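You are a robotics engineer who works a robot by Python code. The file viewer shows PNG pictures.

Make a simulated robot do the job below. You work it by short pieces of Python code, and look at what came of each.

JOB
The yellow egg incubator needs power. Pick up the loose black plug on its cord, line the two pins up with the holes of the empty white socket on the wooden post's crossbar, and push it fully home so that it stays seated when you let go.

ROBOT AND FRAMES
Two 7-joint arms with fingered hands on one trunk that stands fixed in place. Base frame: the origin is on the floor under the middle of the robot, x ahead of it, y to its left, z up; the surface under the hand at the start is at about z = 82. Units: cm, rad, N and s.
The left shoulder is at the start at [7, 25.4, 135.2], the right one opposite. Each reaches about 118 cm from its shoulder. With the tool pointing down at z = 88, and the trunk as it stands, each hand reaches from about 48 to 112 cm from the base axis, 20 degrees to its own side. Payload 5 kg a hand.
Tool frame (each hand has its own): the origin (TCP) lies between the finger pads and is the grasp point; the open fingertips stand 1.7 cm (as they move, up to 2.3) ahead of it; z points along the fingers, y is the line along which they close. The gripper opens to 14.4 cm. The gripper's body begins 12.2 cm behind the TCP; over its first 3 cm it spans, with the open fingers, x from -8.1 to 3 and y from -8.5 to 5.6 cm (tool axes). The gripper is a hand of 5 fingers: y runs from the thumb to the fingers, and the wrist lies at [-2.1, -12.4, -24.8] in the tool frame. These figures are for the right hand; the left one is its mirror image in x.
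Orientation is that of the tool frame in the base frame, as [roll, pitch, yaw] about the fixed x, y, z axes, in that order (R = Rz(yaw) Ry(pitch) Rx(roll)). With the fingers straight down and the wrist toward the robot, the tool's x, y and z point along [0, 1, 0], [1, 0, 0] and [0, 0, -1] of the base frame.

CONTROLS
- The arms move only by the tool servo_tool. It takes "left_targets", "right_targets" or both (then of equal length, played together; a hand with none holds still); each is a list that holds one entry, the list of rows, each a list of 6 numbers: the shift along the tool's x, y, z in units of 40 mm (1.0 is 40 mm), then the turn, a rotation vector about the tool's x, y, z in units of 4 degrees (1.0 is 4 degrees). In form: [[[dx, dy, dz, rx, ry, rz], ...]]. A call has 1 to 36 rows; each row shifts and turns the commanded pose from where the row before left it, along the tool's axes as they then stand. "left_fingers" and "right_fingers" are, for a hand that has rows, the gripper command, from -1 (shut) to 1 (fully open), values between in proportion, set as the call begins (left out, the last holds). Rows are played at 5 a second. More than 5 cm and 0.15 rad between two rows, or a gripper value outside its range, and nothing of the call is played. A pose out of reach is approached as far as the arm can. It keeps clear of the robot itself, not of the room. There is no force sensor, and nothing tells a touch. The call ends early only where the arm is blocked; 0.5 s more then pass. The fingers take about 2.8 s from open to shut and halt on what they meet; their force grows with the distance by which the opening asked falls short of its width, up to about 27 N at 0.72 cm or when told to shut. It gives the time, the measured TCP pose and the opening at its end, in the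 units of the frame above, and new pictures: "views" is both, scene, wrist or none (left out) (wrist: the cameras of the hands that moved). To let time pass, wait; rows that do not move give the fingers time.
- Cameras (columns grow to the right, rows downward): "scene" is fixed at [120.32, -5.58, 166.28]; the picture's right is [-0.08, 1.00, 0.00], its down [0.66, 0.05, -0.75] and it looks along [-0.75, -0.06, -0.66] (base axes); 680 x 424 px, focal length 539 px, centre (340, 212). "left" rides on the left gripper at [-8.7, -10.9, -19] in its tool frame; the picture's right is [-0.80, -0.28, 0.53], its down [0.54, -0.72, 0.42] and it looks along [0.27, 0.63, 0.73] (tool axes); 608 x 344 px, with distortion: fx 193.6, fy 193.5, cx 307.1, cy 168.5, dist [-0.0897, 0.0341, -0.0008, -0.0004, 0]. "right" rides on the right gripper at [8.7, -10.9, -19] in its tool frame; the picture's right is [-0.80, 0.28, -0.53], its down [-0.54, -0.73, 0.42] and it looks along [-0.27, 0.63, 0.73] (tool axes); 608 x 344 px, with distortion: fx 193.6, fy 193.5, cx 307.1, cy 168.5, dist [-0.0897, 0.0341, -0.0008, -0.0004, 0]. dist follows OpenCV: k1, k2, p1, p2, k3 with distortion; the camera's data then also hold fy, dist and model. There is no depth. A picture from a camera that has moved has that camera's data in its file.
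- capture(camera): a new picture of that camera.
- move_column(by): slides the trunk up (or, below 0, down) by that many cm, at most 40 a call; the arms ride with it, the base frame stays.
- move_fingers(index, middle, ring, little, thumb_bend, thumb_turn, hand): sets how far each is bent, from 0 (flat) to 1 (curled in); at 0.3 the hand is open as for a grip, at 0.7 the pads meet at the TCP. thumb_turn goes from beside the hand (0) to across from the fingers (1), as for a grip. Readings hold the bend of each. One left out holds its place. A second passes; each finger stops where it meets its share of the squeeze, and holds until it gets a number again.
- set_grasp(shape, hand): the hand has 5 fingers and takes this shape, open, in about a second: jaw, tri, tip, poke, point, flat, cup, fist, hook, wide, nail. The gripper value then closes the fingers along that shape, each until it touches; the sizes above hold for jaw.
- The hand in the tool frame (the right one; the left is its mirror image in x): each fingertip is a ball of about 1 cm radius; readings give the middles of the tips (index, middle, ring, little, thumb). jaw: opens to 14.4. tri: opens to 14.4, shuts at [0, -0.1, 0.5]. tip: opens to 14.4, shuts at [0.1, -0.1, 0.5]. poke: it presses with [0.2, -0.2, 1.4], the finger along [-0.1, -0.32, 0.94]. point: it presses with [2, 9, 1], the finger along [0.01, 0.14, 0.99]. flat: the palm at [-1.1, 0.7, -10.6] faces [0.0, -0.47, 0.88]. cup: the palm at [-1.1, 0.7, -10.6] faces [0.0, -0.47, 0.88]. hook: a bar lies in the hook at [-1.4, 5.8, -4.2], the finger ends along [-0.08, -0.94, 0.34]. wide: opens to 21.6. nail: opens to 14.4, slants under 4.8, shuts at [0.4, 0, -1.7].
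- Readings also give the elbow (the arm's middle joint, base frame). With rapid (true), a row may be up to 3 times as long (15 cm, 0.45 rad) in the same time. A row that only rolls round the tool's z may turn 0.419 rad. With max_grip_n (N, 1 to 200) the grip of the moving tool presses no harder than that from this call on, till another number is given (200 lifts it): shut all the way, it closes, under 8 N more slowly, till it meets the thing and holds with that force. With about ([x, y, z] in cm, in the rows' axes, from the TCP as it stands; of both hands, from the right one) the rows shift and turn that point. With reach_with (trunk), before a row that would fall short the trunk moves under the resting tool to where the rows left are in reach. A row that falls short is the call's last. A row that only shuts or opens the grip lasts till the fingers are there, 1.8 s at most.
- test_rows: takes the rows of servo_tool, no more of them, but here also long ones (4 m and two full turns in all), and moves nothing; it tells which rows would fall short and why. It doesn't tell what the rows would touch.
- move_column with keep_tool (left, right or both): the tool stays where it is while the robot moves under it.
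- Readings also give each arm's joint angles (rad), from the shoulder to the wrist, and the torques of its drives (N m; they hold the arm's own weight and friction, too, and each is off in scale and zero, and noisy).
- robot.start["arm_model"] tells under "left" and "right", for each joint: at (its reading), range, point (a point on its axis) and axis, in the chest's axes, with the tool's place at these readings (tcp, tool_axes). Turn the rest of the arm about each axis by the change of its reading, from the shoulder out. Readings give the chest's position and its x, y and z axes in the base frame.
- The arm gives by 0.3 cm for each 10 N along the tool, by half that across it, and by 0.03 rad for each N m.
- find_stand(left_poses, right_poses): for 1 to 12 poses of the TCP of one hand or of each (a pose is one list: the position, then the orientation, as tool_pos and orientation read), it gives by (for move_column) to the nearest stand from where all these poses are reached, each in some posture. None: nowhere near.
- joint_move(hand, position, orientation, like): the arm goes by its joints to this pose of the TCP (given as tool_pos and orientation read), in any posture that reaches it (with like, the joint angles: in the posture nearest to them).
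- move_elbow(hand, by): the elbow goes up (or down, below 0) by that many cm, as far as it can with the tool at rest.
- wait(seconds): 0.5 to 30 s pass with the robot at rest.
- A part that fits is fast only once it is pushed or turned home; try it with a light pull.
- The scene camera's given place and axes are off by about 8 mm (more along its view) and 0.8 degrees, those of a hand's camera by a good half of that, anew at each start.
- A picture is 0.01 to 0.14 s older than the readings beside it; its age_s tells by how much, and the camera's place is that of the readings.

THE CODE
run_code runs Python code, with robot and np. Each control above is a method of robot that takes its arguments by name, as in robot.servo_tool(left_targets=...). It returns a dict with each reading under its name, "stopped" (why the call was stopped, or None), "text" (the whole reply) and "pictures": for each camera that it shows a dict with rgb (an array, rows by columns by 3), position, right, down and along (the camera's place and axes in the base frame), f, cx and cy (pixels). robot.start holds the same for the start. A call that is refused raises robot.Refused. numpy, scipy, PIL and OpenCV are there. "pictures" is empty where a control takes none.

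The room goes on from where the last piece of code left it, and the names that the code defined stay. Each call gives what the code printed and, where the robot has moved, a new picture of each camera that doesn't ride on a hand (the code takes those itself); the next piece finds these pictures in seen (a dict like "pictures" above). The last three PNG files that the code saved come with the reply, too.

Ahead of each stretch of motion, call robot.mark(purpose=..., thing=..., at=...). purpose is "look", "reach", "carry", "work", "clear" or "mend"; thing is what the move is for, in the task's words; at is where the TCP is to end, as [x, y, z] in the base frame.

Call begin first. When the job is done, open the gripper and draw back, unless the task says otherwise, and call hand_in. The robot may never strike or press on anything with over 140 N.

Request:
begin()

```text
The code runs in /workdir/runs/start0.
time_s: 0.0
left_tool_pos: [69.75, 22.11, 125.93]
left_orientation: [-3.14, -0.002, 1.573]
left_opening: 14.36
left_shape: jaw
left_bend: [0.3, 0.3, 0.3, 0.3, 0.3, 0.97]
left_fingertips: [[-0.87, 8.1, 0.47], [1.57, 8.13, 0.6], [3.88, 8.38, -0.03], [6.03, 7.99, -2.75], [0.01, -8.31, 0.29]]
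left_joint angles: [1.093, 0.623, -0.545, 2.072, 0.843, -2.019, 0.805]
left_joint torques: [40.06, -1.94, 15.34, 0.16, -1.9, 2.43, -0.17]
left_elbow: [43.21, 51.39, 120.13]
right_tool_pos: [72.84, -39.77, 129.9]
right_orientation: [-3.141, 0.0, 1.57]
right_opening: 14.37
right_shape: jaw
right_bend: [0.3, 0.3, 0.3, 0.3, 0.3, 0.97]
right_fingertips: [[0.93, 8.14, 0.46], [-1.57, 8.11, 0.6], [-3.96, 8.33, 0.03], [-6.12, 8.05, -2.61], [0.04, -8.3, 0.32]]
right_joint angles: [1.225, 1.011, -0.644, 1.887, 1.129, -1.719, 0.611]
right_joint torques: [37.2, 9.12, 17.14, 4.05, -1.33, 2.22, -0.21]
right_elbow: [33.07, -63.7, 128.94]
trunk travel left (down, up): [-45.0, 49.0]
chest position: [0.87, -0.07, 135.25]
chest axes: [[1.0, 0.0004, -0.0057], [-0.0004, 1.0, 0.0008], [0.0057, -0.0008, 1.0]]
at 0 s; pictures: scene
```

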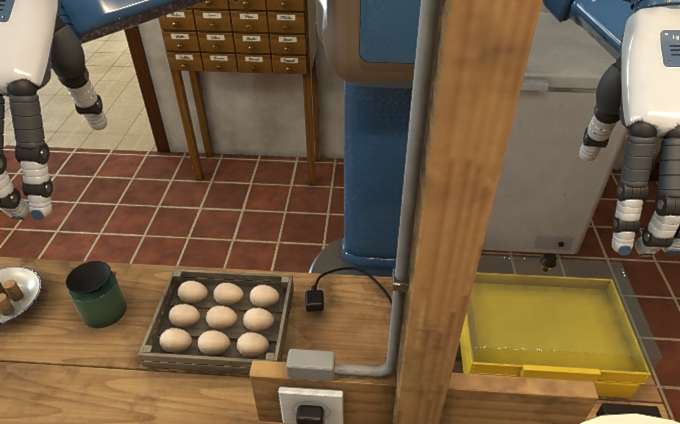

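```python
from PIL import Image
import json
print(robot.start.keys())
print(robot.start['arm_model'])
P={}
for c in ['scene','left','right']:
    r=robot.capture(camera=c)
    p=r['pictures'][c]
    P[c]=p
    print(c,{k:v for k,v in p.items() if k!='rgb'})
    im=Image.fromarray(p['rgb']); im=im.resize((im.width*2,im.height*2),Image.LANCZOS); im.save(f'{c}0.png')
```

```text
dict_keys(['stopped', 'text', 'time_s', 'left_tool_pos', 'left_orientation', 'left_opening', 'left_shape', 'left_bend', 'left_fingertips', 'left_joint angles', 'left_joint torques', 'left_elbow', 'right_tool_pos', 'right_orientation', 'right_opening', 'right_shape', 'right_bend', 'right_fingertips', 'right_joint angles', 'right_joint torques', 'right_elbow', 'trunk travel left (down, up)', 'chest position', 'chest axes', 'pictures', 'arm_model'])
{'left': {'at': [1.09327, 0.62378, -0.54472, 2.07118, 0.84369, -2.01952, 0.8046], 'range': [[-1.15192, 2.96706], [-0.40143, 2.56563], [-2.56563, 2.56563], [0.03491, 2.51327], [-2.86234, 2.86234], [-2.00713, 2.00713], [-3.00197, 3.00197]], 'point': [[6.23, 17.28, 0.07], [6.23, 25.48, 0.06], [16.38, 33.68, -5.13], [42.38, 51.33, -15.03], [48.92, 43.46, -5.09], [55.7, 24.4, 16.21], [59.05, 24.4, 11.85]], 'axis': [[0.0, -1.0, 0.0008], [0.4545, 0.0007, 0.8907], [-0.723, -0.5838, 0.3694], [0.2095, -0.6948, -0.6881], [-0.2308, 0.6487, -0.7252], [-0.5706, -0.694, -0.4391], [-0.6099, 0.0001, 0.7924]], 'slides': [False, False, False, False, False, False, False], 'tcp': [68.38, 22.26, -8.48], 'tool_axes': [[-0.0005, 1.0, -0.0006], [0.9999, 0.0005, 0.0102], [0.0102, -0.0006, -0.9999]]}, 'right': {'at': [1.2247, 1.01002, -0.6435, 1.88688, 1.1301, -1.71828, 0.60999], 'range': [[-1.15192, 2.96706], [-0.40143, 2.56563], [-2.56563, 2.56563], [0.03491, 2.51327], [-2.86234,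 2.86234], [-2.00713, 2.00713], [-3.00197, 3.00197]], 'point': [[6.23, -17.06, 0.09], [6.23, -25.26, 0.1], [13.27, -37.15, -2.38], [32.32, -63.77, -6.12], [42.46, -58.42, 2.36], [58.71, -41.76, 20.29], [62.06, -41.76, 15.93]], 'axis': [[0.0, -1.0, 0.0008], [-0.3338, -0.0008, -0.9426], [0.5014, -0.847, -0.1769], [-0.4384, -0.4249, 0.792], [0.5531, 0.5671, 0.6103], [0.4538, -0.8194, 0.3502], [0.6098, -0.001, -0.7926]], 'slides': [False, False, False, False, False, False, False], 'tcp': [71.38, -39.66, -4.41], 'tool_axes': [[0.0004, 1.0, -0.001], [0.9999, -0.0004, 0.01], [0.01, -0.001, -0.9999]]}}
scene {'position': array([120.32,  -5.58, 166.28]), 'right': array([-0.0756,  0.9971,  0.    ]), 'down': array([ 0.6584,  0.0499, -0.751 ]), 'along': array([-0.7489, -0.0568, -0.6603]), 'f': 538.6, 'cx': 340.0, 'cy': 212.0, 'age_s': 0.114}
left {'position': array([ 58.85,  13.23, 144.83]), 'right': array([-0.2823, -0.7963, -0.5349]), 'down': array([-0.7272,  0.5413, -0.422 ]), 'along': array([ 0.6256,  0.2698, -0.7319]), 'f': 193.6, 'cx': 307.1, 'cy': 168.5, 'fy': 193.5, 'dist': array([-0.0897,  0.0341, -0.0008, -0.0004,  0.    ]), 'model': 'radial', 'age_s': 0.104}
right {'position': array([ 62.06, -31.12, 148.9 ]), 'right': array([ 0.2839, -0.7971,  0.533 ]), 'down': array([-0.7271, -0.5413, -0.4223]), 'along': array([ 0.6252, -0.2676, -0.7332]), 'f': 193.6, 'cx': 307.1, 'cy': 168.5, 'fy': 193.5, 'dist': array([-0.0897,  0.0341, -0.0008, -0.0004,  0.    ]), 'model': 'radial', 'age_s': 0.126}
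at 0 s; pictures: scene0.png, left0.png, right0.png
```

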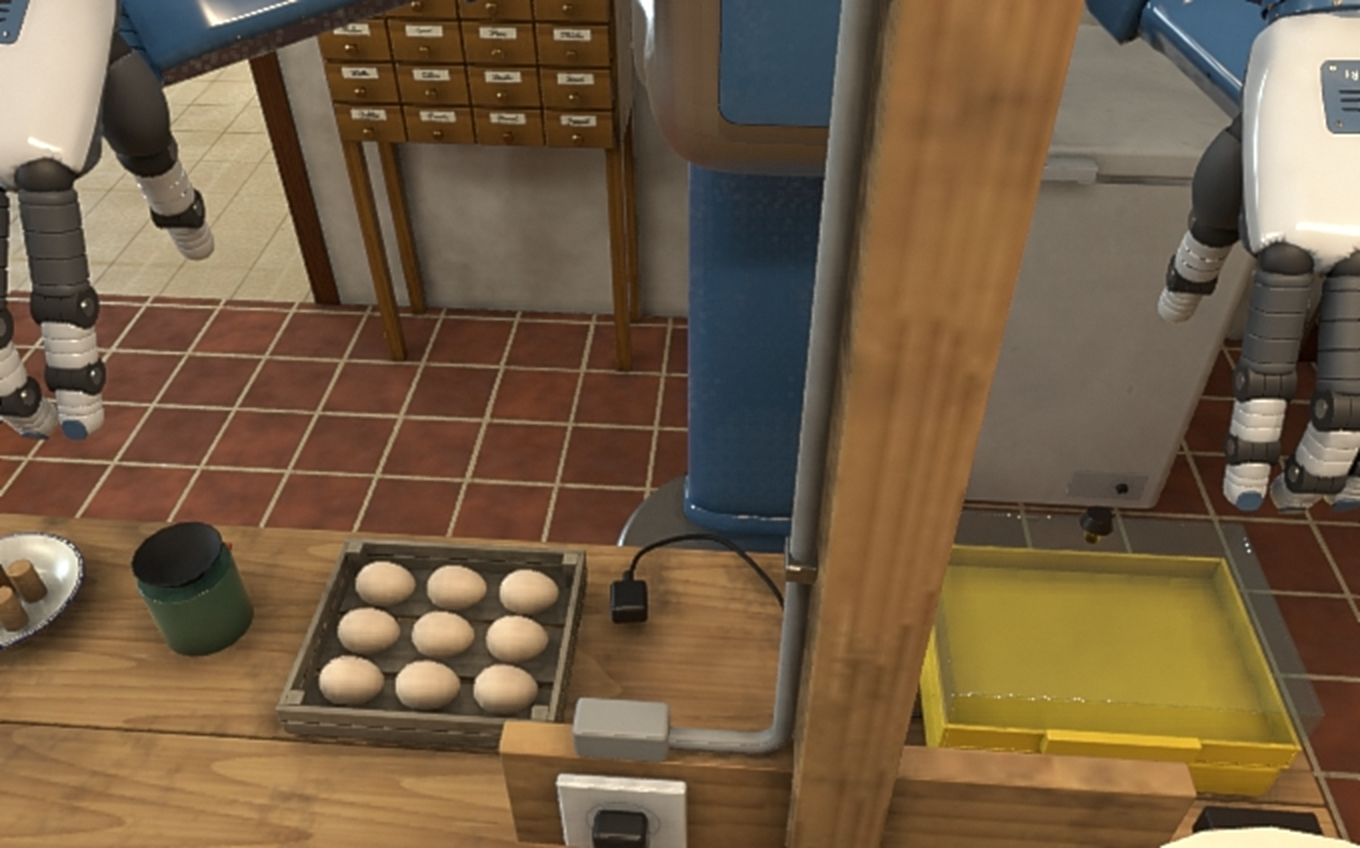

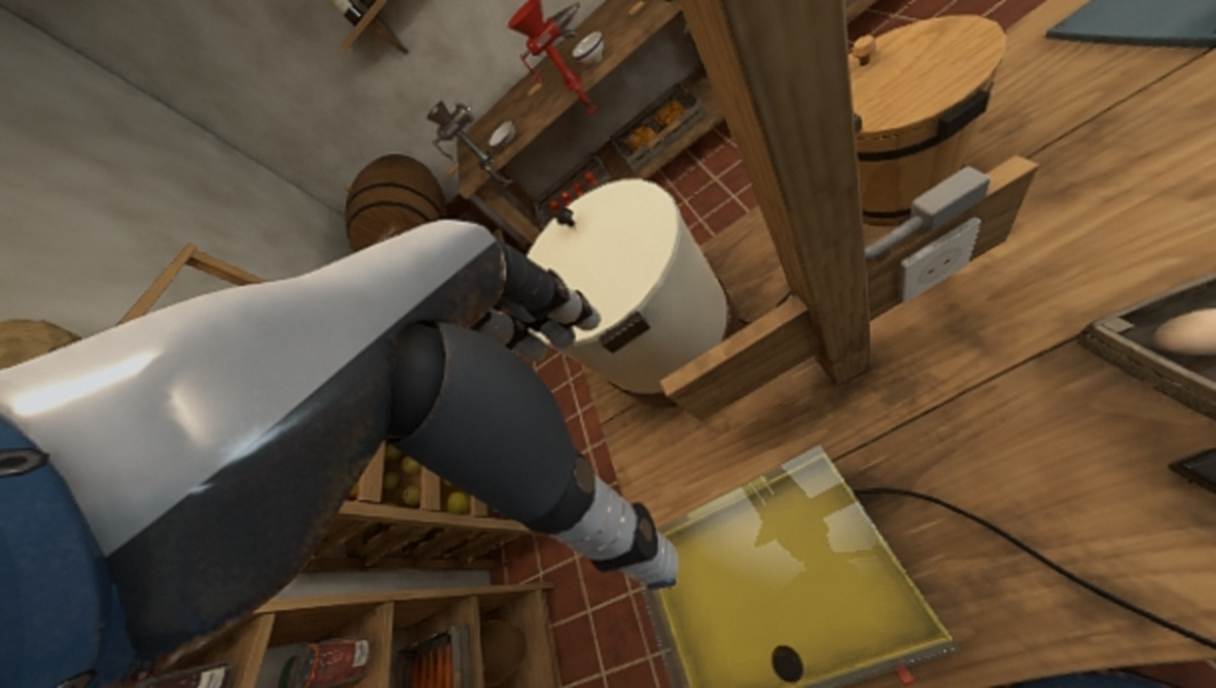

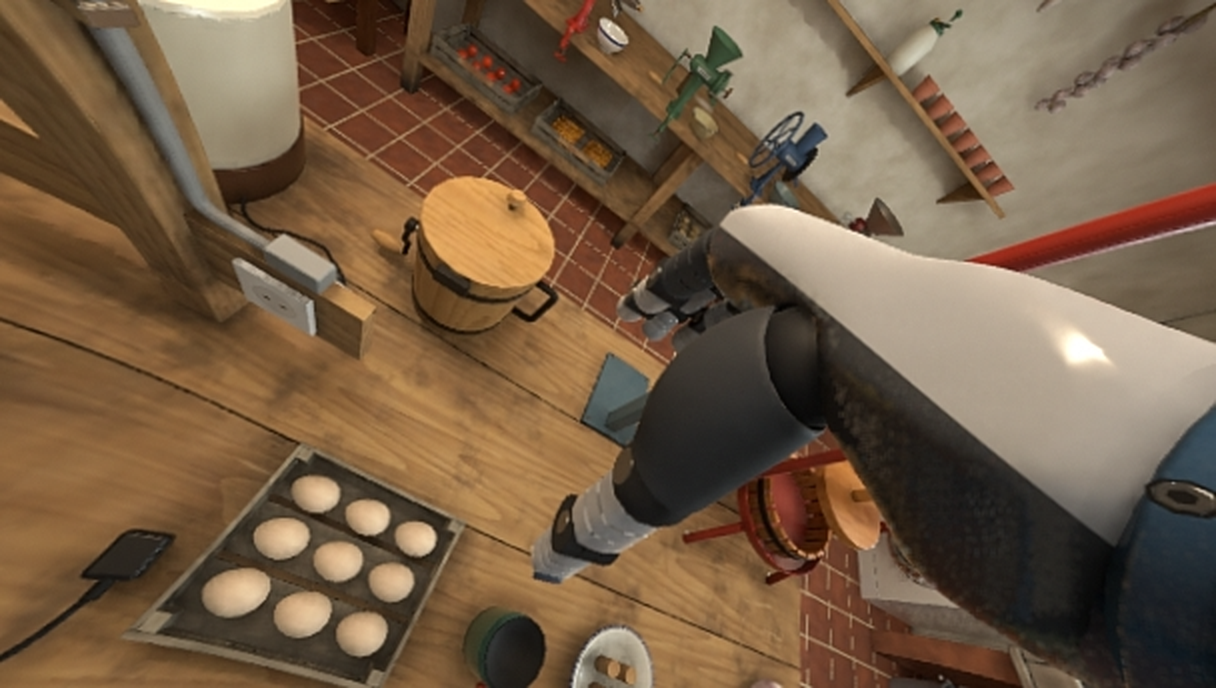

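```python
import cv2
from scipy.spatial.transform import Rotation as Rot
def Kof(p):
    return np.array([[p['f'],0,p['cx']],[0,p.get('fy',p['f']),p['cy']],[0,0,1.]]), np.array(p.get('dist',np.zeros(5)),float)
def Rc(p):
    return np.stack([p['right'],p['down'],p['along']],1)
def ray(p,u,v):
    K,d=Kof(p)
    x=cv2.undistortPointsIter(np.array([[[u,v]]],float),K,d,None,None,(cv2.TERM_CRITERIA_COUNT|cv2.TERM_CRITERIA_EPS,100,1e-9))[0,0]
    r=Rc(p)@np.array([x[0],x[1],1]); return r/np.linalg.norm(r)
def onz(p,u,v,z):
    r=ray(p,u,v); return p['position']+r*(z-p['position'][2])/r[2]
def onx(p,u,v,x):
    r=ray(p,u,v); return p['position']+r*(x-p['position'][0])/r[0]
def proj(p,X):
    X=np.atleast_2d(np.array(X,float)); K,d=Kof(p)
    Xc=(X-p['position'])@Rc(p)
    uv,_=cv2.projectPoints(Xc,np.zeros(3),np.zeros(3),K,d); return uv[:,0]
def tri(obs):
    A=np.zeros((3,3));b=np.zeros(3)
    for p,u,v in obs:
        r=ray(p,u,v);M=np.eye(3)-np.outer(r,r);A+=M;b+=M@p['position']
    X=np.linalg.solve(A,b)
    res=[np.linalg.norm(np.cross(X-p['position'],ray(p,u,v))) for p,u,v in obs]
    return X,np.round(res,2)
def crop(p,u0,v0,u1,v1,s,name,gamma=1.0,grid=10,pts=None):
    a=p['rgb'][v0:v1,u0:u1].astype(np.float32)/255
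    a=(a**gamma*255).clip(0,255).astype(np.uint8)
    a=cv2.resize(a,None,fx=s,fy=s,interpolation=cv2.INTER_CUBIC)
    a=np.ascontiguousarray(a)
    for u in range((u0//grid+1)*grid,u1,grid):
        x=int((u-u0+.5)*s); cv2.line(a,(x,0),(x,8),(0,255,255),1); cv2.putText(a,str(u),(x-12,20),cv2.FONT_HERSHEY_SIMPLEX,.4,(0,255,255),1)
    for v in range((v0//grid+1)*grid,v1,grid):
        y=int((v-v0+.5)*s); cv2.line(a,(0,y),(8,y),(0,255,255),1); cv2.putText(a,str(v),(10,y+4),cv2.FONT_HERSHEY_SIMPLEX,.4,(0,255,255),1)
    if pts is not None:
        for u,v in pts: cv2.circle(a,(int((u-u0+.5)*s),int((v-v0+.5)*s)),3,(255,0,0),-1)
    if name: Image.fromarray(a).save(name)
    return a
a=crop(P['scene'],285,260,345,320,10,None,0.6)
b=crop(P['right'],35,250,95,310,10,None,0.6)
Image.fromarray(np.hstack([a,b])).save('a.png')
a=crop(P['left'],440,70,525,160,8,None,0.8)
b=crop(P['right'],105,100,195,190,8,None,0.8)
Image.fromarray(np.hstack([a,b])).save('b.png')
crop(P['scene'],240,340,420,424,7,'c.png',0.7)
```

```text
at 0 s; pictures: a.png, b.png, c.png
```

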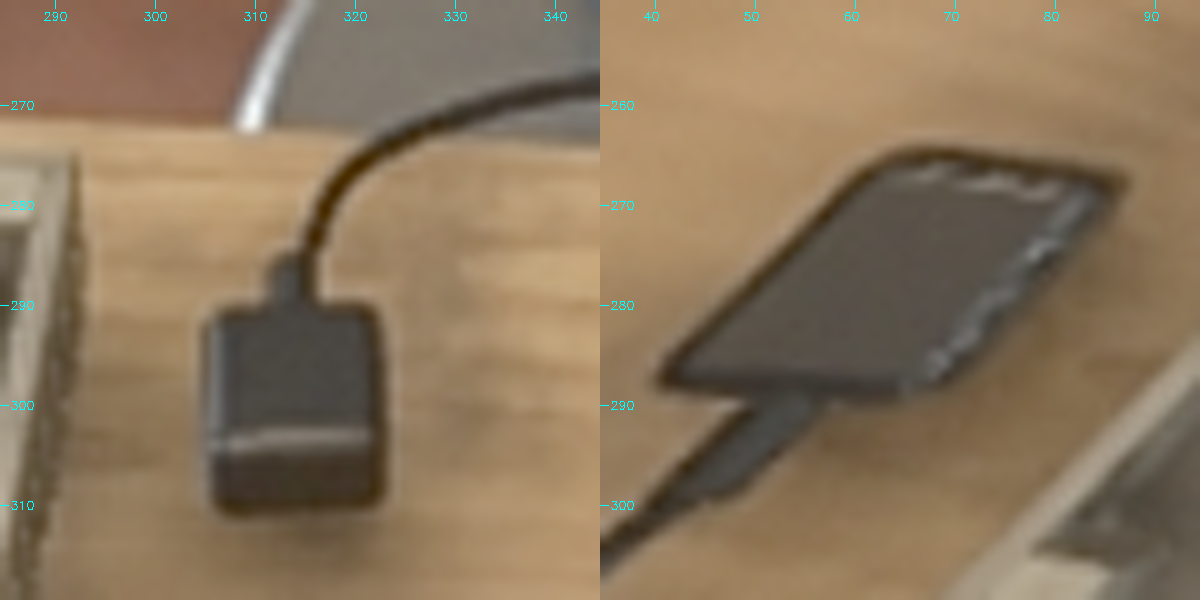

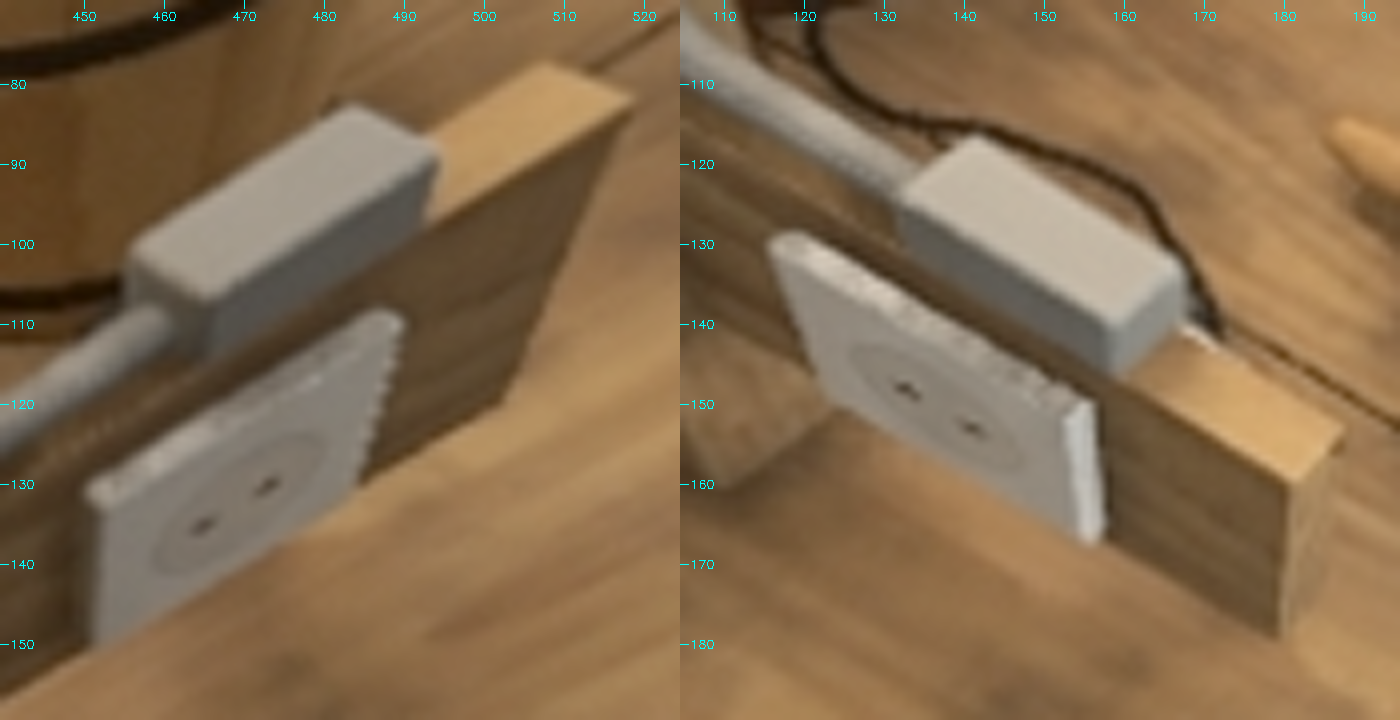

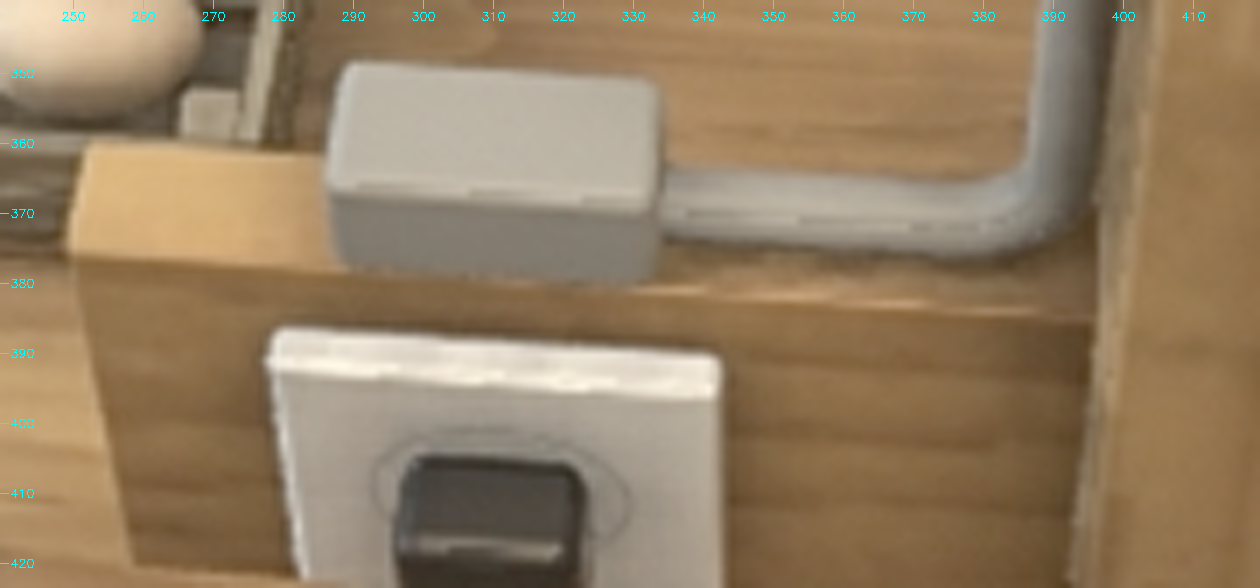

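```python
S,L,R_=P['scene'],P['left'],P['right']
np.set_printoptions(precision=2,suppress=True)
print('plug corners')
for s,r in [((322,290.2),(40.5,287.5)),((305.3,290.7),(66,288.5)),((305,304),(85,267.5)),((322.5,303),(64,264.5))]:
    print(tri([(S,*s),(R_,*r)]))
print('holes')
print(tri([(L,464.7,135),(R_,132.8,148.2)]))
print(tri([(L,472.8,130.2),(R_,141,153)]))
print('plate top corners front')
print(tri([(L,452.5,132.5),(R_,115.5,130.5)]))
print(tri([(L,490,110),(R_,152.5,151.5)]))
print('plate bottom corners front')
print(tri([(L,452,150),(R_,123,149.5)]))
print(tri([(L,484.5,130),(R_,154,167)]))
print('bar end')
print(tri([(L,518.5,82),(R_,181,160),(S,252,360)]))
print(tri([(L,508,77),(R_,187.5,153),(S,249,375.5)]))
print(tri([(L,502,120),(R_,179.5,179)]))
print('box')
print(tri([(L,494,88),(R_,158,139.5),(S,289,349)]))
print(tri([(L,483.5,82.5),(R_,167.5,132),(S,286,366)]))
print(tri([(L,465.5,107),(R_,132,124.5),(S,333.5,351)]))
print(tri([(L,455.5,101),(R_,141.5,116.5),(S,333.5,369)]))
print('tray corners')
print(tri([(S,292,275.5),(R_,62,318)]))
print(tri([(S,279,360),(R_,152,222),(L,541,164)]))
for uv in [(314,290),(314,284),(322,275),(345,268),(370,275),(390,300)]:
    print(uv,onz(S,*uv,82.3))
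a=crop(L,560,200,608,270,10,None,0.7)
b=crop(L,400,200,608,344,4,None,0.7)
Image.fromarray(a).save('a.png');Image.fromarray(b).save('b.png')
crop(R_,0,200,200,344,6,'c.png',0.7)
```

```text
plug corners
(array([ 54.2 , -13.71,  88.39]), array([0.32, 0.32]))
(array([ 54.7 , -16.75,  88.59]), array([0.38, 0.38]))
(array([ 58.06, -16.38,  88.84]), array([0.38, 0.38]))
(array([ 57.63, -13.31,  88.81]), array([0.26, 0.26]))
holes
(array([80.35, -7.98, 98.57]), array([0.07, 0.07]))
(array([80.37, -9.88, 98.5 ]), array([0.06, 0.06]))
plate top corners front
(array([ 80.39,  -4.98, 102.6 ]), array([0.04, 0.04]))
(array([ 80.38, -12.94, 102.61]), array([0.1, 0.1]))
plate bottom corners front
(array([80.34, -5.11, 94.87]), array([0.01, 0.01]))
(array([ 80.22, -13.  ,  95.38]), array([0.07, 0.07]))
bar end
(array([ 81.24, -19.29, 104.74]), array([0.73, 0.25, 0.91]))
(array([ 83.45, -19.3 , 104.75]), array([0.62, 0.28, 0.83]))
(array([ 81.67, -18.74,  92.34]), array([0.09, 0.09]))
box
(array([ 81.14, -14.21, 107.77]), array([0.69, 0.28, 0.89]))
(array([ 83.59, -14.28, 107.73]), array([0.67, 0.31, 0.84]))
(array([ 80.99,  -8.71, 107.65]), array([0.69, 0.16, 0.76]))
(array([ 83.5 ,  -8.53, 107.64]), array([0.62, 0.23, 0.7 ]))
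tray corners
(array([ 51.22, -19.85,  88.63]), array([0.28, 0.28]))
(array([ 70.1 , -19.15,  87.18]), array([0.92, 0.38, 1.06]))
(314, 290) [ 49.35 -16.25  82.3 ]
(314, 284) [ 47.76 -16.43  82.3 ]
(322, 275) [ 45.18 -15.04  82.3 ]
(345, 268) [ 42.85 -10.4   82.3 ]
(370, 275) [44.43 -5.07 82.3 ]
(390, 300) [50.78 -0.87 82.3 ]
at 0 s; pictures: a.png, b.png, c.png
```

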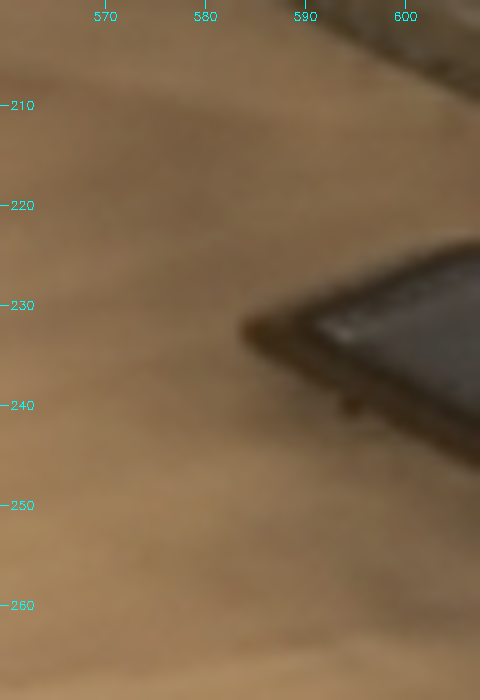

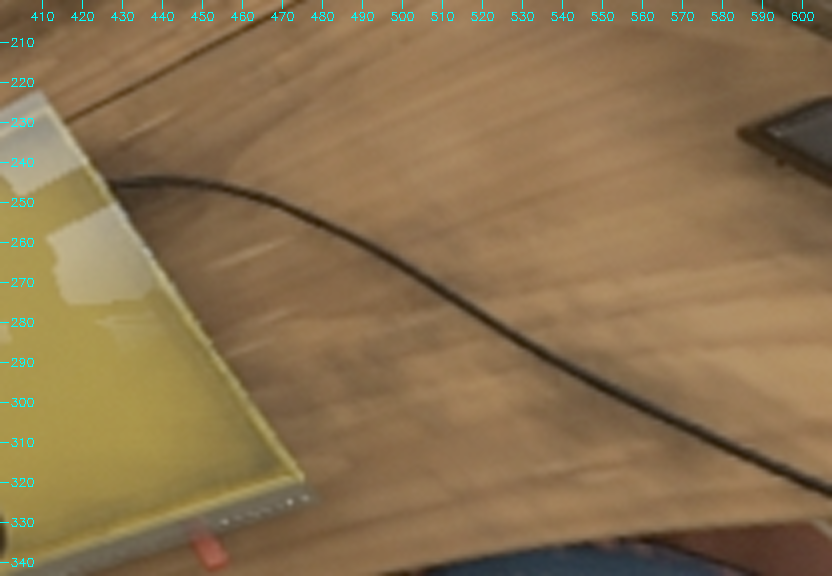

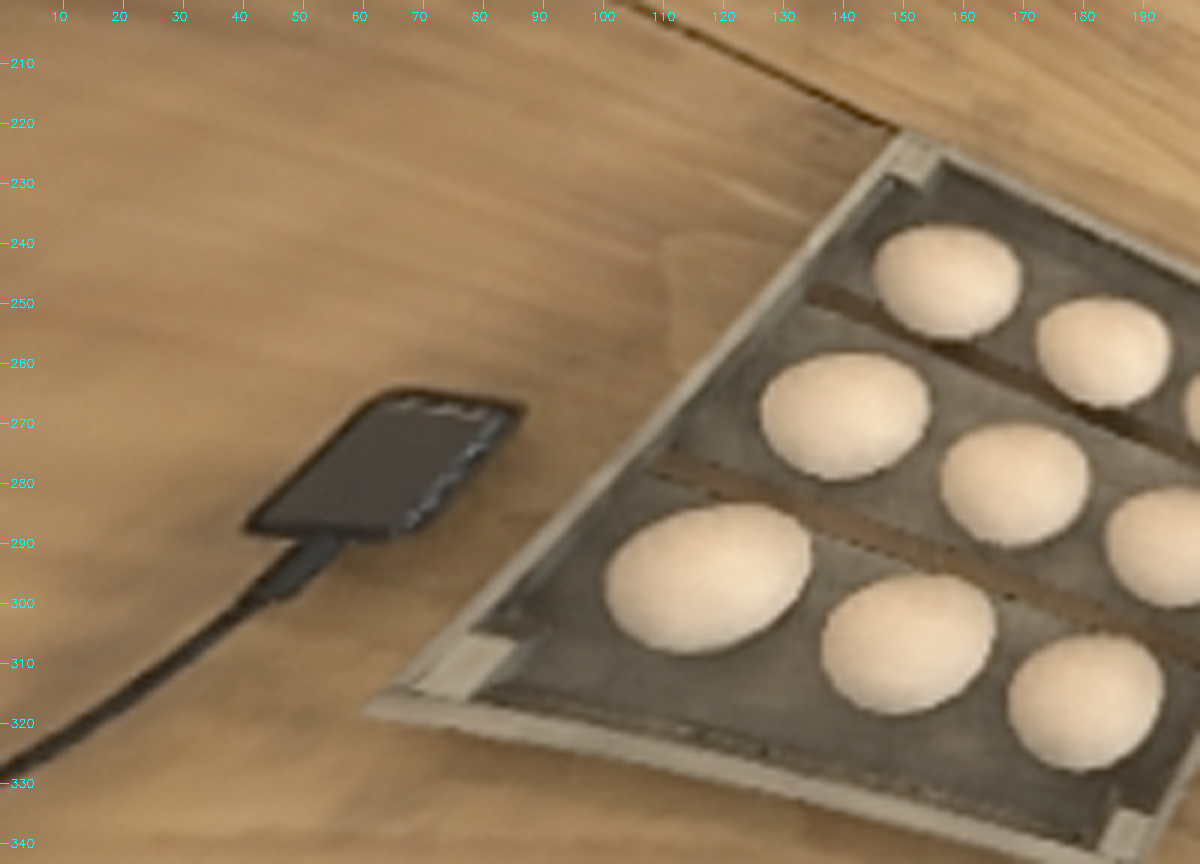

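```python
crop(S,440,230,680,424,5,'a.png',0.8,grid=20)
crop(L,300,160,500,344,5,'b.png',0.8,grid=20)
crop(S,125,255,325,385,7,'c.png',0.8)
```

```text
at 0 s; pictures: a.png, b.png, c.png
```

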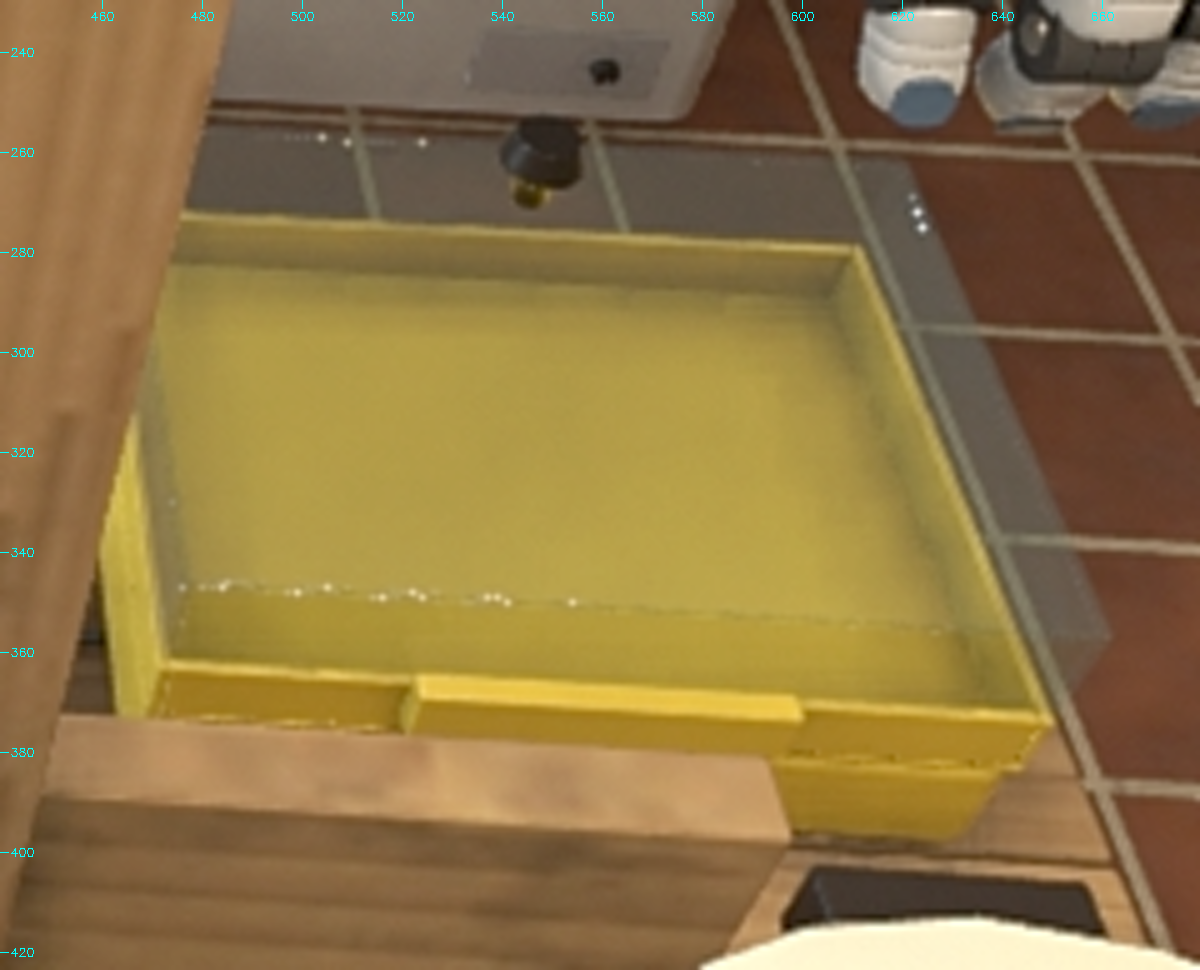

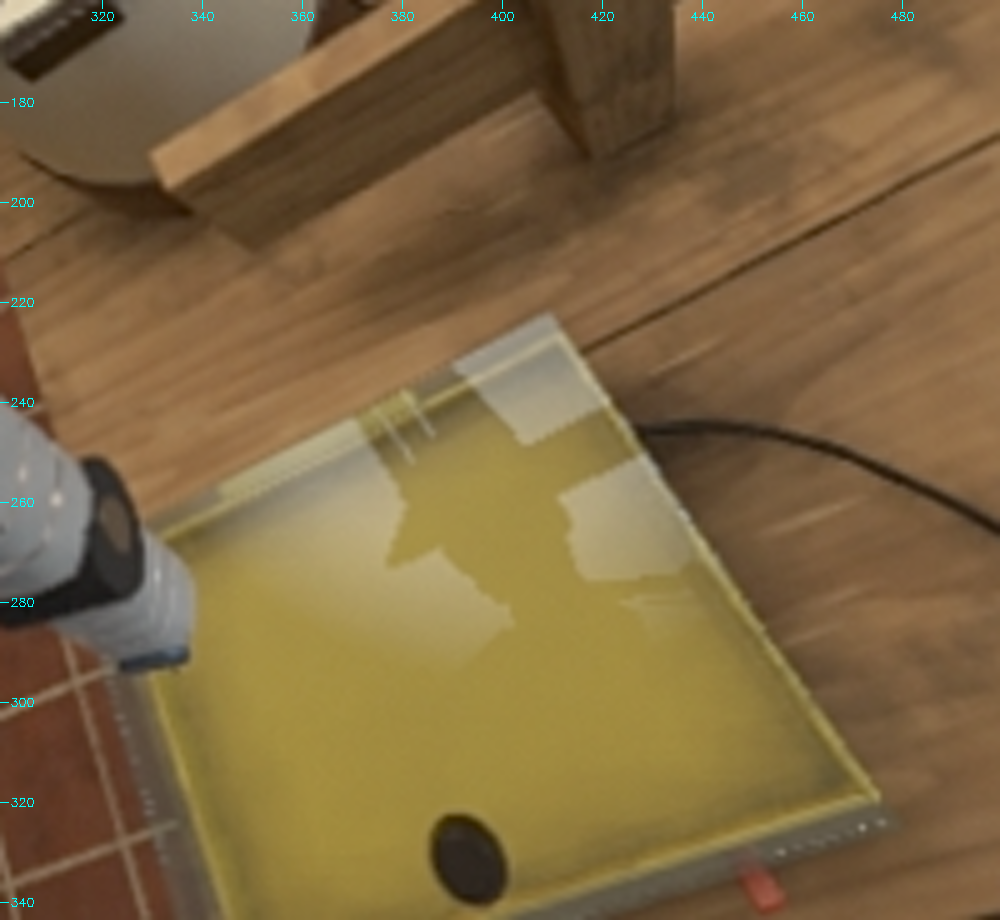

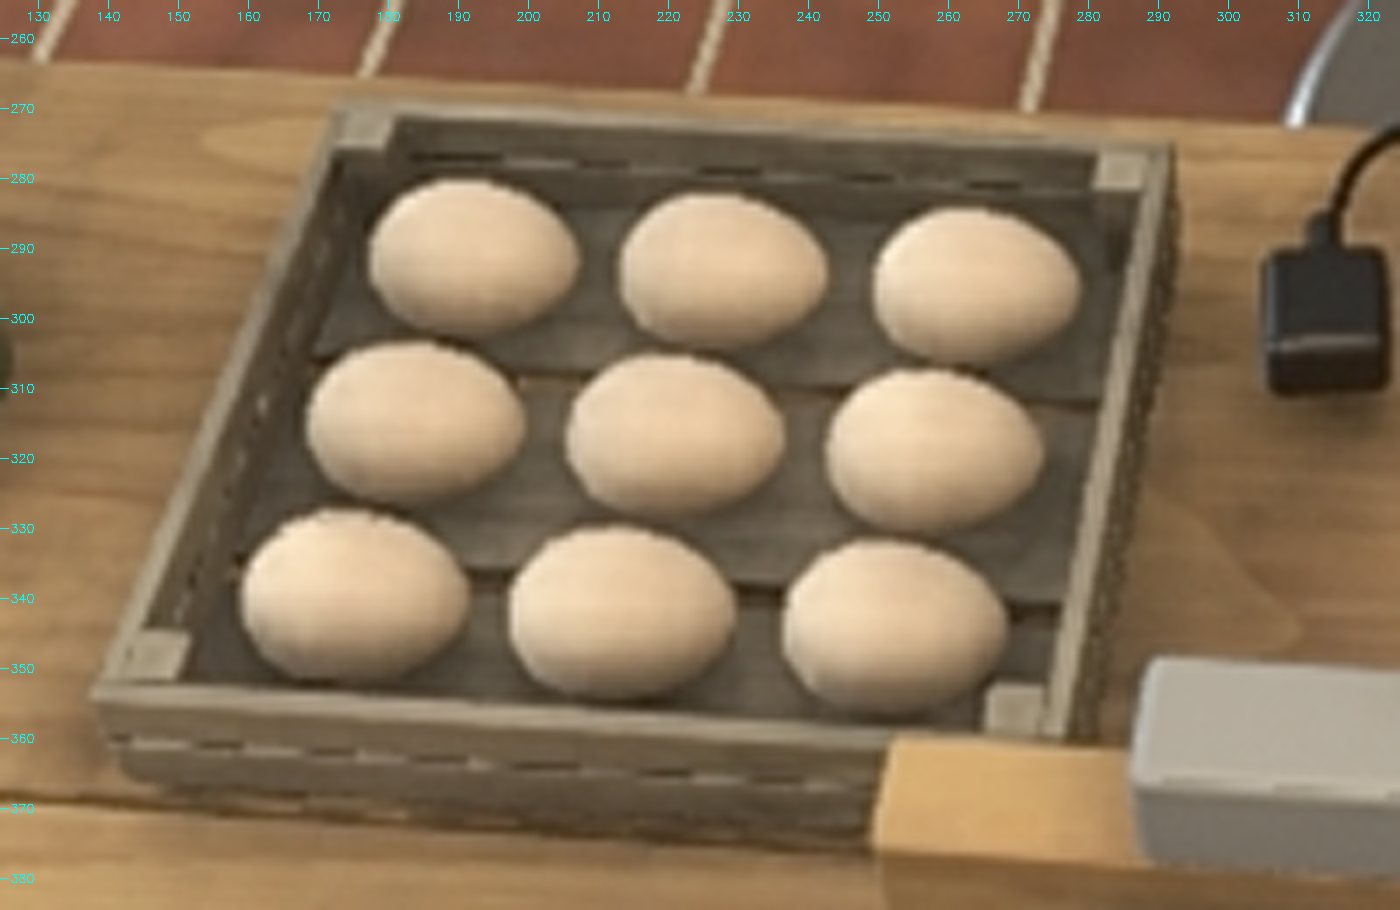

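```python
from scipy.optimize import least_squares
F={
'e1':dict(S=(263.5,295.5),R=(117.5,296)),
'e2':dict(S=(228,293.3),R=(151,306.7)),
'e3':dict(S=(192,291.3),R=(180.3,316.5)),
'e4':dict(S=(257.7,319),R=(140.3,268.7)),
'e5':dict(S=(220.7,316.7),R=(168.5,280.3)),
'e6':dict(S=(183.7,315),R=(195,290.5)),
'e7':dict(S=(252,344),R=(157.3,246.5)),
'e8':dict(S=(213.3,342),R=(183.3,258)),
'tray_nl':dict(S=(291.8,275),R=(60.5,318)),
'tray_fl':dict(L=(540,166),R=(150.5,220.5)),
'tray_fr':dict(S=(137.5,354),R=(233,262.5)),
'h1':dict(L=(464.7,135),R=(132.8,148.2)),
'h2':dict(L=(472.8,130.2),R=(141,153)),
'bar_rf':dict(L=(518.5,82),R=(181,160),S=(251.7,359.8)),
'bar_rb':dict(L=(508,77),R=(187.5,153),S=(249,375.5)),
'bar_rlow':dict(L=(502,120),R=(179.5,179)),
'bar_lf':dict(L=(333,197.5),S=(593,381.5)),
'bar_lb':dict(L=(329.5,190),S=(597.5,398)),
'box1':dict(L=(494.5,88),R=(158,139.7),S=(288.7,348.3)),
'box2':dict(L=(483.5,82.3),R=(167.8,132),S=(285.7,366.5)),
'box3':dict(L=(465.5,107),R=(131.7,124.5),S=(333.8,351)),
'box4':dict(L=(455.3,101),R=(141.5,116.3),S=(333.8,369.3)),
'inc_fr':dict(L=(412,227),S=(472,362)),
'lid_fr':dict(L=(409.5,222),S=(476,346)),
'knob':dict(L=(393,331.5),S=(548,259)),
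'p1':dict(S=(322.3,290),R=(40.5,287.7)),
'p2':dict(S=(305.3,290.2),R=(66,288.5)),
'p3':dict(S=(304.8,304),R=(85,267.5)),
'p4':dict(S=(322.8,303.3),R=(64,264.5),L=(590,231)),
'post_base':dict(L=(435,184),R=(110,160.5)),
}
cams={'S':S,'L':L,'R':R_}
def pert(p,d):
    q=dict(p); M=Rot.from_rotvec(d[3:]).as_matrix()@Rc(p)
    q['position']=p['position']+d[:3]; q['right'],q['down'],q['along']=M[:,0],M[:,1],M[:,2]; return q
names=list(F)
X0=np.array([tri([(cams[c],*uv) for c,uv in F[n].items()])[0] for n in names])
def res(x):
    cs={c:pert(cams[c],x[6*i:6*i+6]) for i,c in enumerate('SLR')}
    X=dict(zip(names,x[18:].reshape(-1,3)))
    r=[]
    for n in names:
        for c,uv in F[n].items(): r+=list((proj(cs[c],X[n])[0]-uv)/0.6)
    for i,(sp,sa) in enumerate([(0.6,0.5),(0.3,0.3),(0.3,0.3)]):
        r+=list(x[6*i:6*i+3]/sp)+list(np.degrees(x[6*i+3:6*i+6])/sa)
    def same(ns,k,s):
        m=np.mean([X[n][k] for n in ns]); return [(X[n][k]-m)/s for n in ns]
    r+=same(['bar_rf','bar_rb','bar_lf','bar_lb'],2,.05)+same(['box1','box2','box3','box4'],2,.05)+same(['tray_nl','tray_fl','tray_fr'],2,.1)+same(['h1','h2'],2,.05)+same(['e%d'%i for i in range(1,9)],2,.1)
    r+=[(X['post_base'][2]-82)/0.5]
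    return np.array(r)
sol=least_squares(res,np.r_[np.zeros(18),X0.ravel()],loss='soft_l1')
x=sol.x
for i,c in enumerate('SLR'): print(c,x[6*i:6*i+3],np.degrees(x[6*i+3:6*i+6]))
C={c:pert(cams[c],x[6*i:6*i+6]) for i,c in enumerate('SLR')}
XM=dict(zip(names,x[18:].reshape(-1,3)))
for n in names: print(n,XM[n],{c:np.round(proj(C[c],XM[n])[0]-uv,1).tolist() for c,uv in F[n].items()})
```

```text
S [-0.11  0.66 -0.51] [ 0.11 -0.45 -0.23]
L [-0.02  0.06  0.17] [-0.09 -0.11 -0.33]
R [ 0.05 -0.21 -0.08] [-0.09  0.06  0.19]
e1 [ 54.8  -24.2   84.76] {'S': [0.4, -0.3], 'R': [0.4, -0.0]}
e2 [ 54.81 -31.24  84.76] {'S': [-0.2, -0.2], 'R': [-0.2, -0.2]}
e3 [ 54.83 -38.26  84.76] {'S': [0.0, -0.2], 'R': [0.0, -0.1]}
e4 [ 60.48 -24.31  84.78] {'S': [0.2, 0.0], 'R': [0.2, 0.1]}
e5 [ 60.45 -31.26  84.78] {'S': [0.1, -0.0], 'R': [0.1, 0.0]}
e6 [ 60.56 -38.22  84.77] {'S': [0.0, -0.0], 'R': [0.0, -0.0]}
e7 [ 65.97 -24.29  84.8 ] {'S': [0.2, 0.2], 'R': [0.2, 0.3]}
e8 [ 66.06 -31.26  84.79] {'S': [-0.0, 0.2], 'R': [-0.1, 0.2]}
tray_nl [ 50.46 -19.3   85.84] {'S': [0.1, 0.8], 'R': [0.1, 0.3]}
tray_fl [ 70.52 -18.8   85.74] {'L': [0.2, -1.2], 'R': [-0.9, -0.2]}
tray_fr [ 70.05 -43.39  85.8 ] {'S': [-0.3, 0.1], 'R': [-1.0, -0.0]}
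h1 [80.34 -8.23 98.51] {'L': [0.0, 0.1], 'R': [0.1, -0.0]}
h2 [ 80.33 -10.14  98.5 ] {'L': [0.1, 0.0], 'R': [0.0, -0.1]}
bar_rf [ 81.44 -19.15 104.28] {'L': [0.6, -0.2], 'R': [0.2, -0.2], 'S': [0.5, 0.2]}
bar_rb [ 83.66 -19.16 104.28] {'L': [-0.4, 0.3], 'R': [0.3, -0.0], 'S': [-0.2, -0.4]}
bar_rlow [ 81.6  -19.02  92.4 ] {'L': [-0.1, -0.1], 'R': [-0.1, 0.2]}
bar_lf [ 81.4   24.54 104.29] {'L': [0.2, 0.0], 'S': [0.1, 0.0]}
bar_lb [ 83.68  24.48 104.29] {'L': [0.5, 0.0], 'S': [0.2, 0.0]}
box1 [ 81.3  -14.1  107.23] {'L': [0.3, 0.2], 'R': [0.6, 0.3], 'S': [0.6, 0.3]}
box2 [ 83.88 -14.17 107.22] {'L': [-0.3, -0.1], 'R': [0.2, 0.5], 'S': [0.1, -0.1]}
box3 [ 81.25  -8.46 107.21] {'L': [0.2, -0.0], 'R': [-0.4, -0.6], 'S': [-0.3, 0.1]}
box4 [ 83.83  -8.29 107.2 ] {'L': [-0.5, -0.1], 'R': [-0.4, -0.2], 'S': [-0.5, -0.2]}
inc_fr [70.28 12.86 90.08] {'L': [-0.2, 0.1], 'S': [-0.1, -0.0]}
lid_fr [70.51 12.7  94.83] {'L': [0.0, -0.0], 'S': [0.0, 0.0]}
knob [53.47 26.55 97.4 ] {'L': [-0.3, 0.1], 'S': [-0.3, 0.0]}
p1 [ 53.61 -13.04  85.8 ] {'S': [-0.2, 0.1], 'R': [-0.1, -0.1]}
p2 [ 54.14 -16.18  86.16] {'S': [0.1, -0.0], 'R': [0.1, 0.0]}
p3 [ 57.64 -15.82  86.43] {'S': [0.2, -0.1], 'R': [0.2, 0.1]}
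p4 [ 57.34 -12.66  86.54] {'S': [-0.7, -0.1], 'R': [-0.0, -0.6], 'L': [-0.1, 0.7]}
post_base [79.73  0.25 82.08] {'L': [-0.4, -0.6], 'R': [-0.2, 1.1]}
at 0 s; pictures: none, as the robot has not moved
```

```python
def Rof(o): return Rot.from_euler('xyz',o).as_matrix()
def pose(r,h='right'): return np.array(r[h+'_tool_pos'],float),Rof(r[h+'_orientation'])
def rows_from(p,R,poses):
    rows=[]
    for q,Q in poses:
        d=R.T@(q-p)/4; rv=np.degrees(Rot.from_matrix(R.T@Q).as_rotvec())/4
        rows.append([float(v) for v in np.r_[d,rv]]); p,R=q,Q
    return rows
def interp(p,R,q,Q,n,ease=True):
    rv=Rot.from_matrix(R.T@Q).as_rotvec(); out=[]
    for i in range(1,n+1):
        t=i/n
        if ease: t=0.5*t+0.5*(3*t*t-2*t**3)
        out.append((p+(q-p)*t,R@Rot.from_rotvec(rv*t).as_matrix()))
    return out
def Ry(a): return Rot.from_euler('y',a,degrees=True).as_matrix()
def Rz(a): return Rot.from_euler('z',a,degrees=True).as_matrix()
def Rx(a): return Rot.from_euler('x',a,degrees=True).as_matrix()
Rdown=np.diag([1.,-1,-1])
Rg=Rz(6)@Rdown
Ri=Ry(-83)@Rdown
p0,R0=pose(robot.start)
path=interp(p0,R0,np.array([55.7,-14.4,96]),Rg,14)+interp(np.array([55.7,-14.4,96]),Rg,np.array([55.7,-14.4,86]),Rg,3)+interp(np.array([55.7,-14.4,86]),Rg,np.array([72,-9.2,98.5]),Ri,14)+interp(np.array([72,-9.2,98.5]),Ri,np.array([78.5,-9.2,98.5]),Ri,3)
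r=robot.test_rows(right_targets=[rows_from(p0,R0,path)])
print(r['text'])
print(robot.find_stand(right_poses=[[55.7,-14.4,86]+list(Rot.from_matrix(Rg).as_euler('xyz')),[78.5,-9.2,98.5]+list(Rot.from_matrix(Ri).as_euler('xyz'))])['text'])
AM=robot.start['arm_model']
def fk(q,h='right',chest=np.array([0.87,-0.07,135.25])):
    m=AM[h]; pts=np.array(m['point']+[m['tcp']],float); ax=np.array(m['axis'],float); T=np.array(m['tool_axes'],float).T
    for i in range(7):
        M=Rot.from_rotvec(ax[i]/np.linalg.norm(ax[i])*(q[i]-m['at'][i])).as_matrix()
        pts[i+1:]=(pts[i+1:]-pts[i])@M.T+pts[i]; ax[i+1:]=ax[i+1:]@M.T; T=M@T
    return pts+chest,T
def ik(p,R,q0,h='right'):
    rg=np.array(AM[h]['range'])
    def f(q):
        pts,T=fk(q,h); return np.r_[pts[-1]-p,30*Rot.from_matrix(R.T@T).as_rotvec(),0.3*(q-q0)]
    s=least_squares(f,np.clip(q0,rg[:,0]+1e-3,rg[:,1]-1e-3),bounds=(rg[:,0],rg[:,1])); return s.x,np.linalg.norm(s.fun[:6])
q=np.array(AM['right']['at'])
for i,(p,R) in enumerate(path):
    q,e=ik(p,R,q); pts,_=fk(q)
    if i%3==0 or i==len(path)-1: print(i,q,round(e,2),'elbow',pts[3],'wrist',pts[5])
```

```text
right hand would fall short: row 14, 19, 20, 21, 22, 23, 24, 25, 26, 27, 29 (row 14: joint 6, 7 at its end (1 is at the shoulder); short by 0.8 cm and 0.035 rad; another posture of the arm reaches the last pose; with reach_with the robot looks for a place from which the rows are in reach)
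right fingertips at the last pose, as now bent (base frame): [[79.0, -17.3, 99.4], [78.8, -17.4, 96.9], [77.9, -17.5, 94.7], [75.0, -17.2, 92.9], [78.6, -0.9, 98.6]]
by: 0.0
0 [ 1.2   1.   -0.66  1.92  1.08 -1.73  0.7 ] 0.0 elbow [ 33.26 -63.63 128.22] wrist [ 59.59 -40.01 153.27]
3 [ 1.12  0.95 -0.74  2.1   0.9  -1.88  1.12] 0.0 elbow [ 34.49 -62.06 125.17] wrist [ 56.32 -31.31 146.53]
6 [ 1.32  0.9  -1.22  2.21  0.89 -2.01  1.8 ] 0.01 elbow [ 38.21 -59.83 128.7 ] wrist [ 53.63 -20.36 137.78]
9 [ 1.54  0.7  -1.7   2.17  1.12 -2.01  2.53] 0.0 elbow [ 45.15 -52.77 134.11] wrist [ 52.45 -10.35 129.03]
12 [ 1.49  0.52 -1.8   2.08  1.28 -2.01  2.97] 0.0 elbow [ 49.15 -45.82 131.55] wrist [ 52.28  -3.6  122.28]
15 [ 1.3   0.49 -1.78  1.98  1.14 -2.01  3.  ] 0.23 elbow [ 48.33 -44.42 123.61] wrist [ 52.46  -2.41 113.8 ]
18 [ 1.22  0.51 -1.73  1.99  0.94 -2.01  3.  ] 1.46 elbow [ 46.89 -45.14 120.29] wrist [ 51.38  -2.92 111.55]
21 [ 1.09  0.57 -1.63  2.07  0.55 -2.01  3.  ] 4.24 elbow [ 43.76 -47.54 116.24] wrist [ 48.58  -4.75 111.27]
24 [ 0.34  0.26 -0.93  2.04 -0.67 -2.01  2.39] 0.02 elbow [ 24.55 -34.83  92.83] wrist [ 44.68   0.49 107.84]
27 [ 0.36  0.27 -1.01  1.94 -0.88 -1.85  2.66] 0.0 elbow [ 25.13 -35.07  93.13] wrist [ 45.14   2.05 103.12]
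30 [ 0.39  0.26 -1.05  1.82 -1.03 -1.77  2.87] 0.0 elbow [ 26.43 -34.41  93.56] wrist [47.1   3.22 99.42]
33 [ 0.47  0.22 -1.01  1.68 -0.97 -1.69  2.9 ] 0.0 elbow [ 29.83 -32.74  94.96] wrist [53.6   3.22 99.42]
at 0 s; pictures: scene
```

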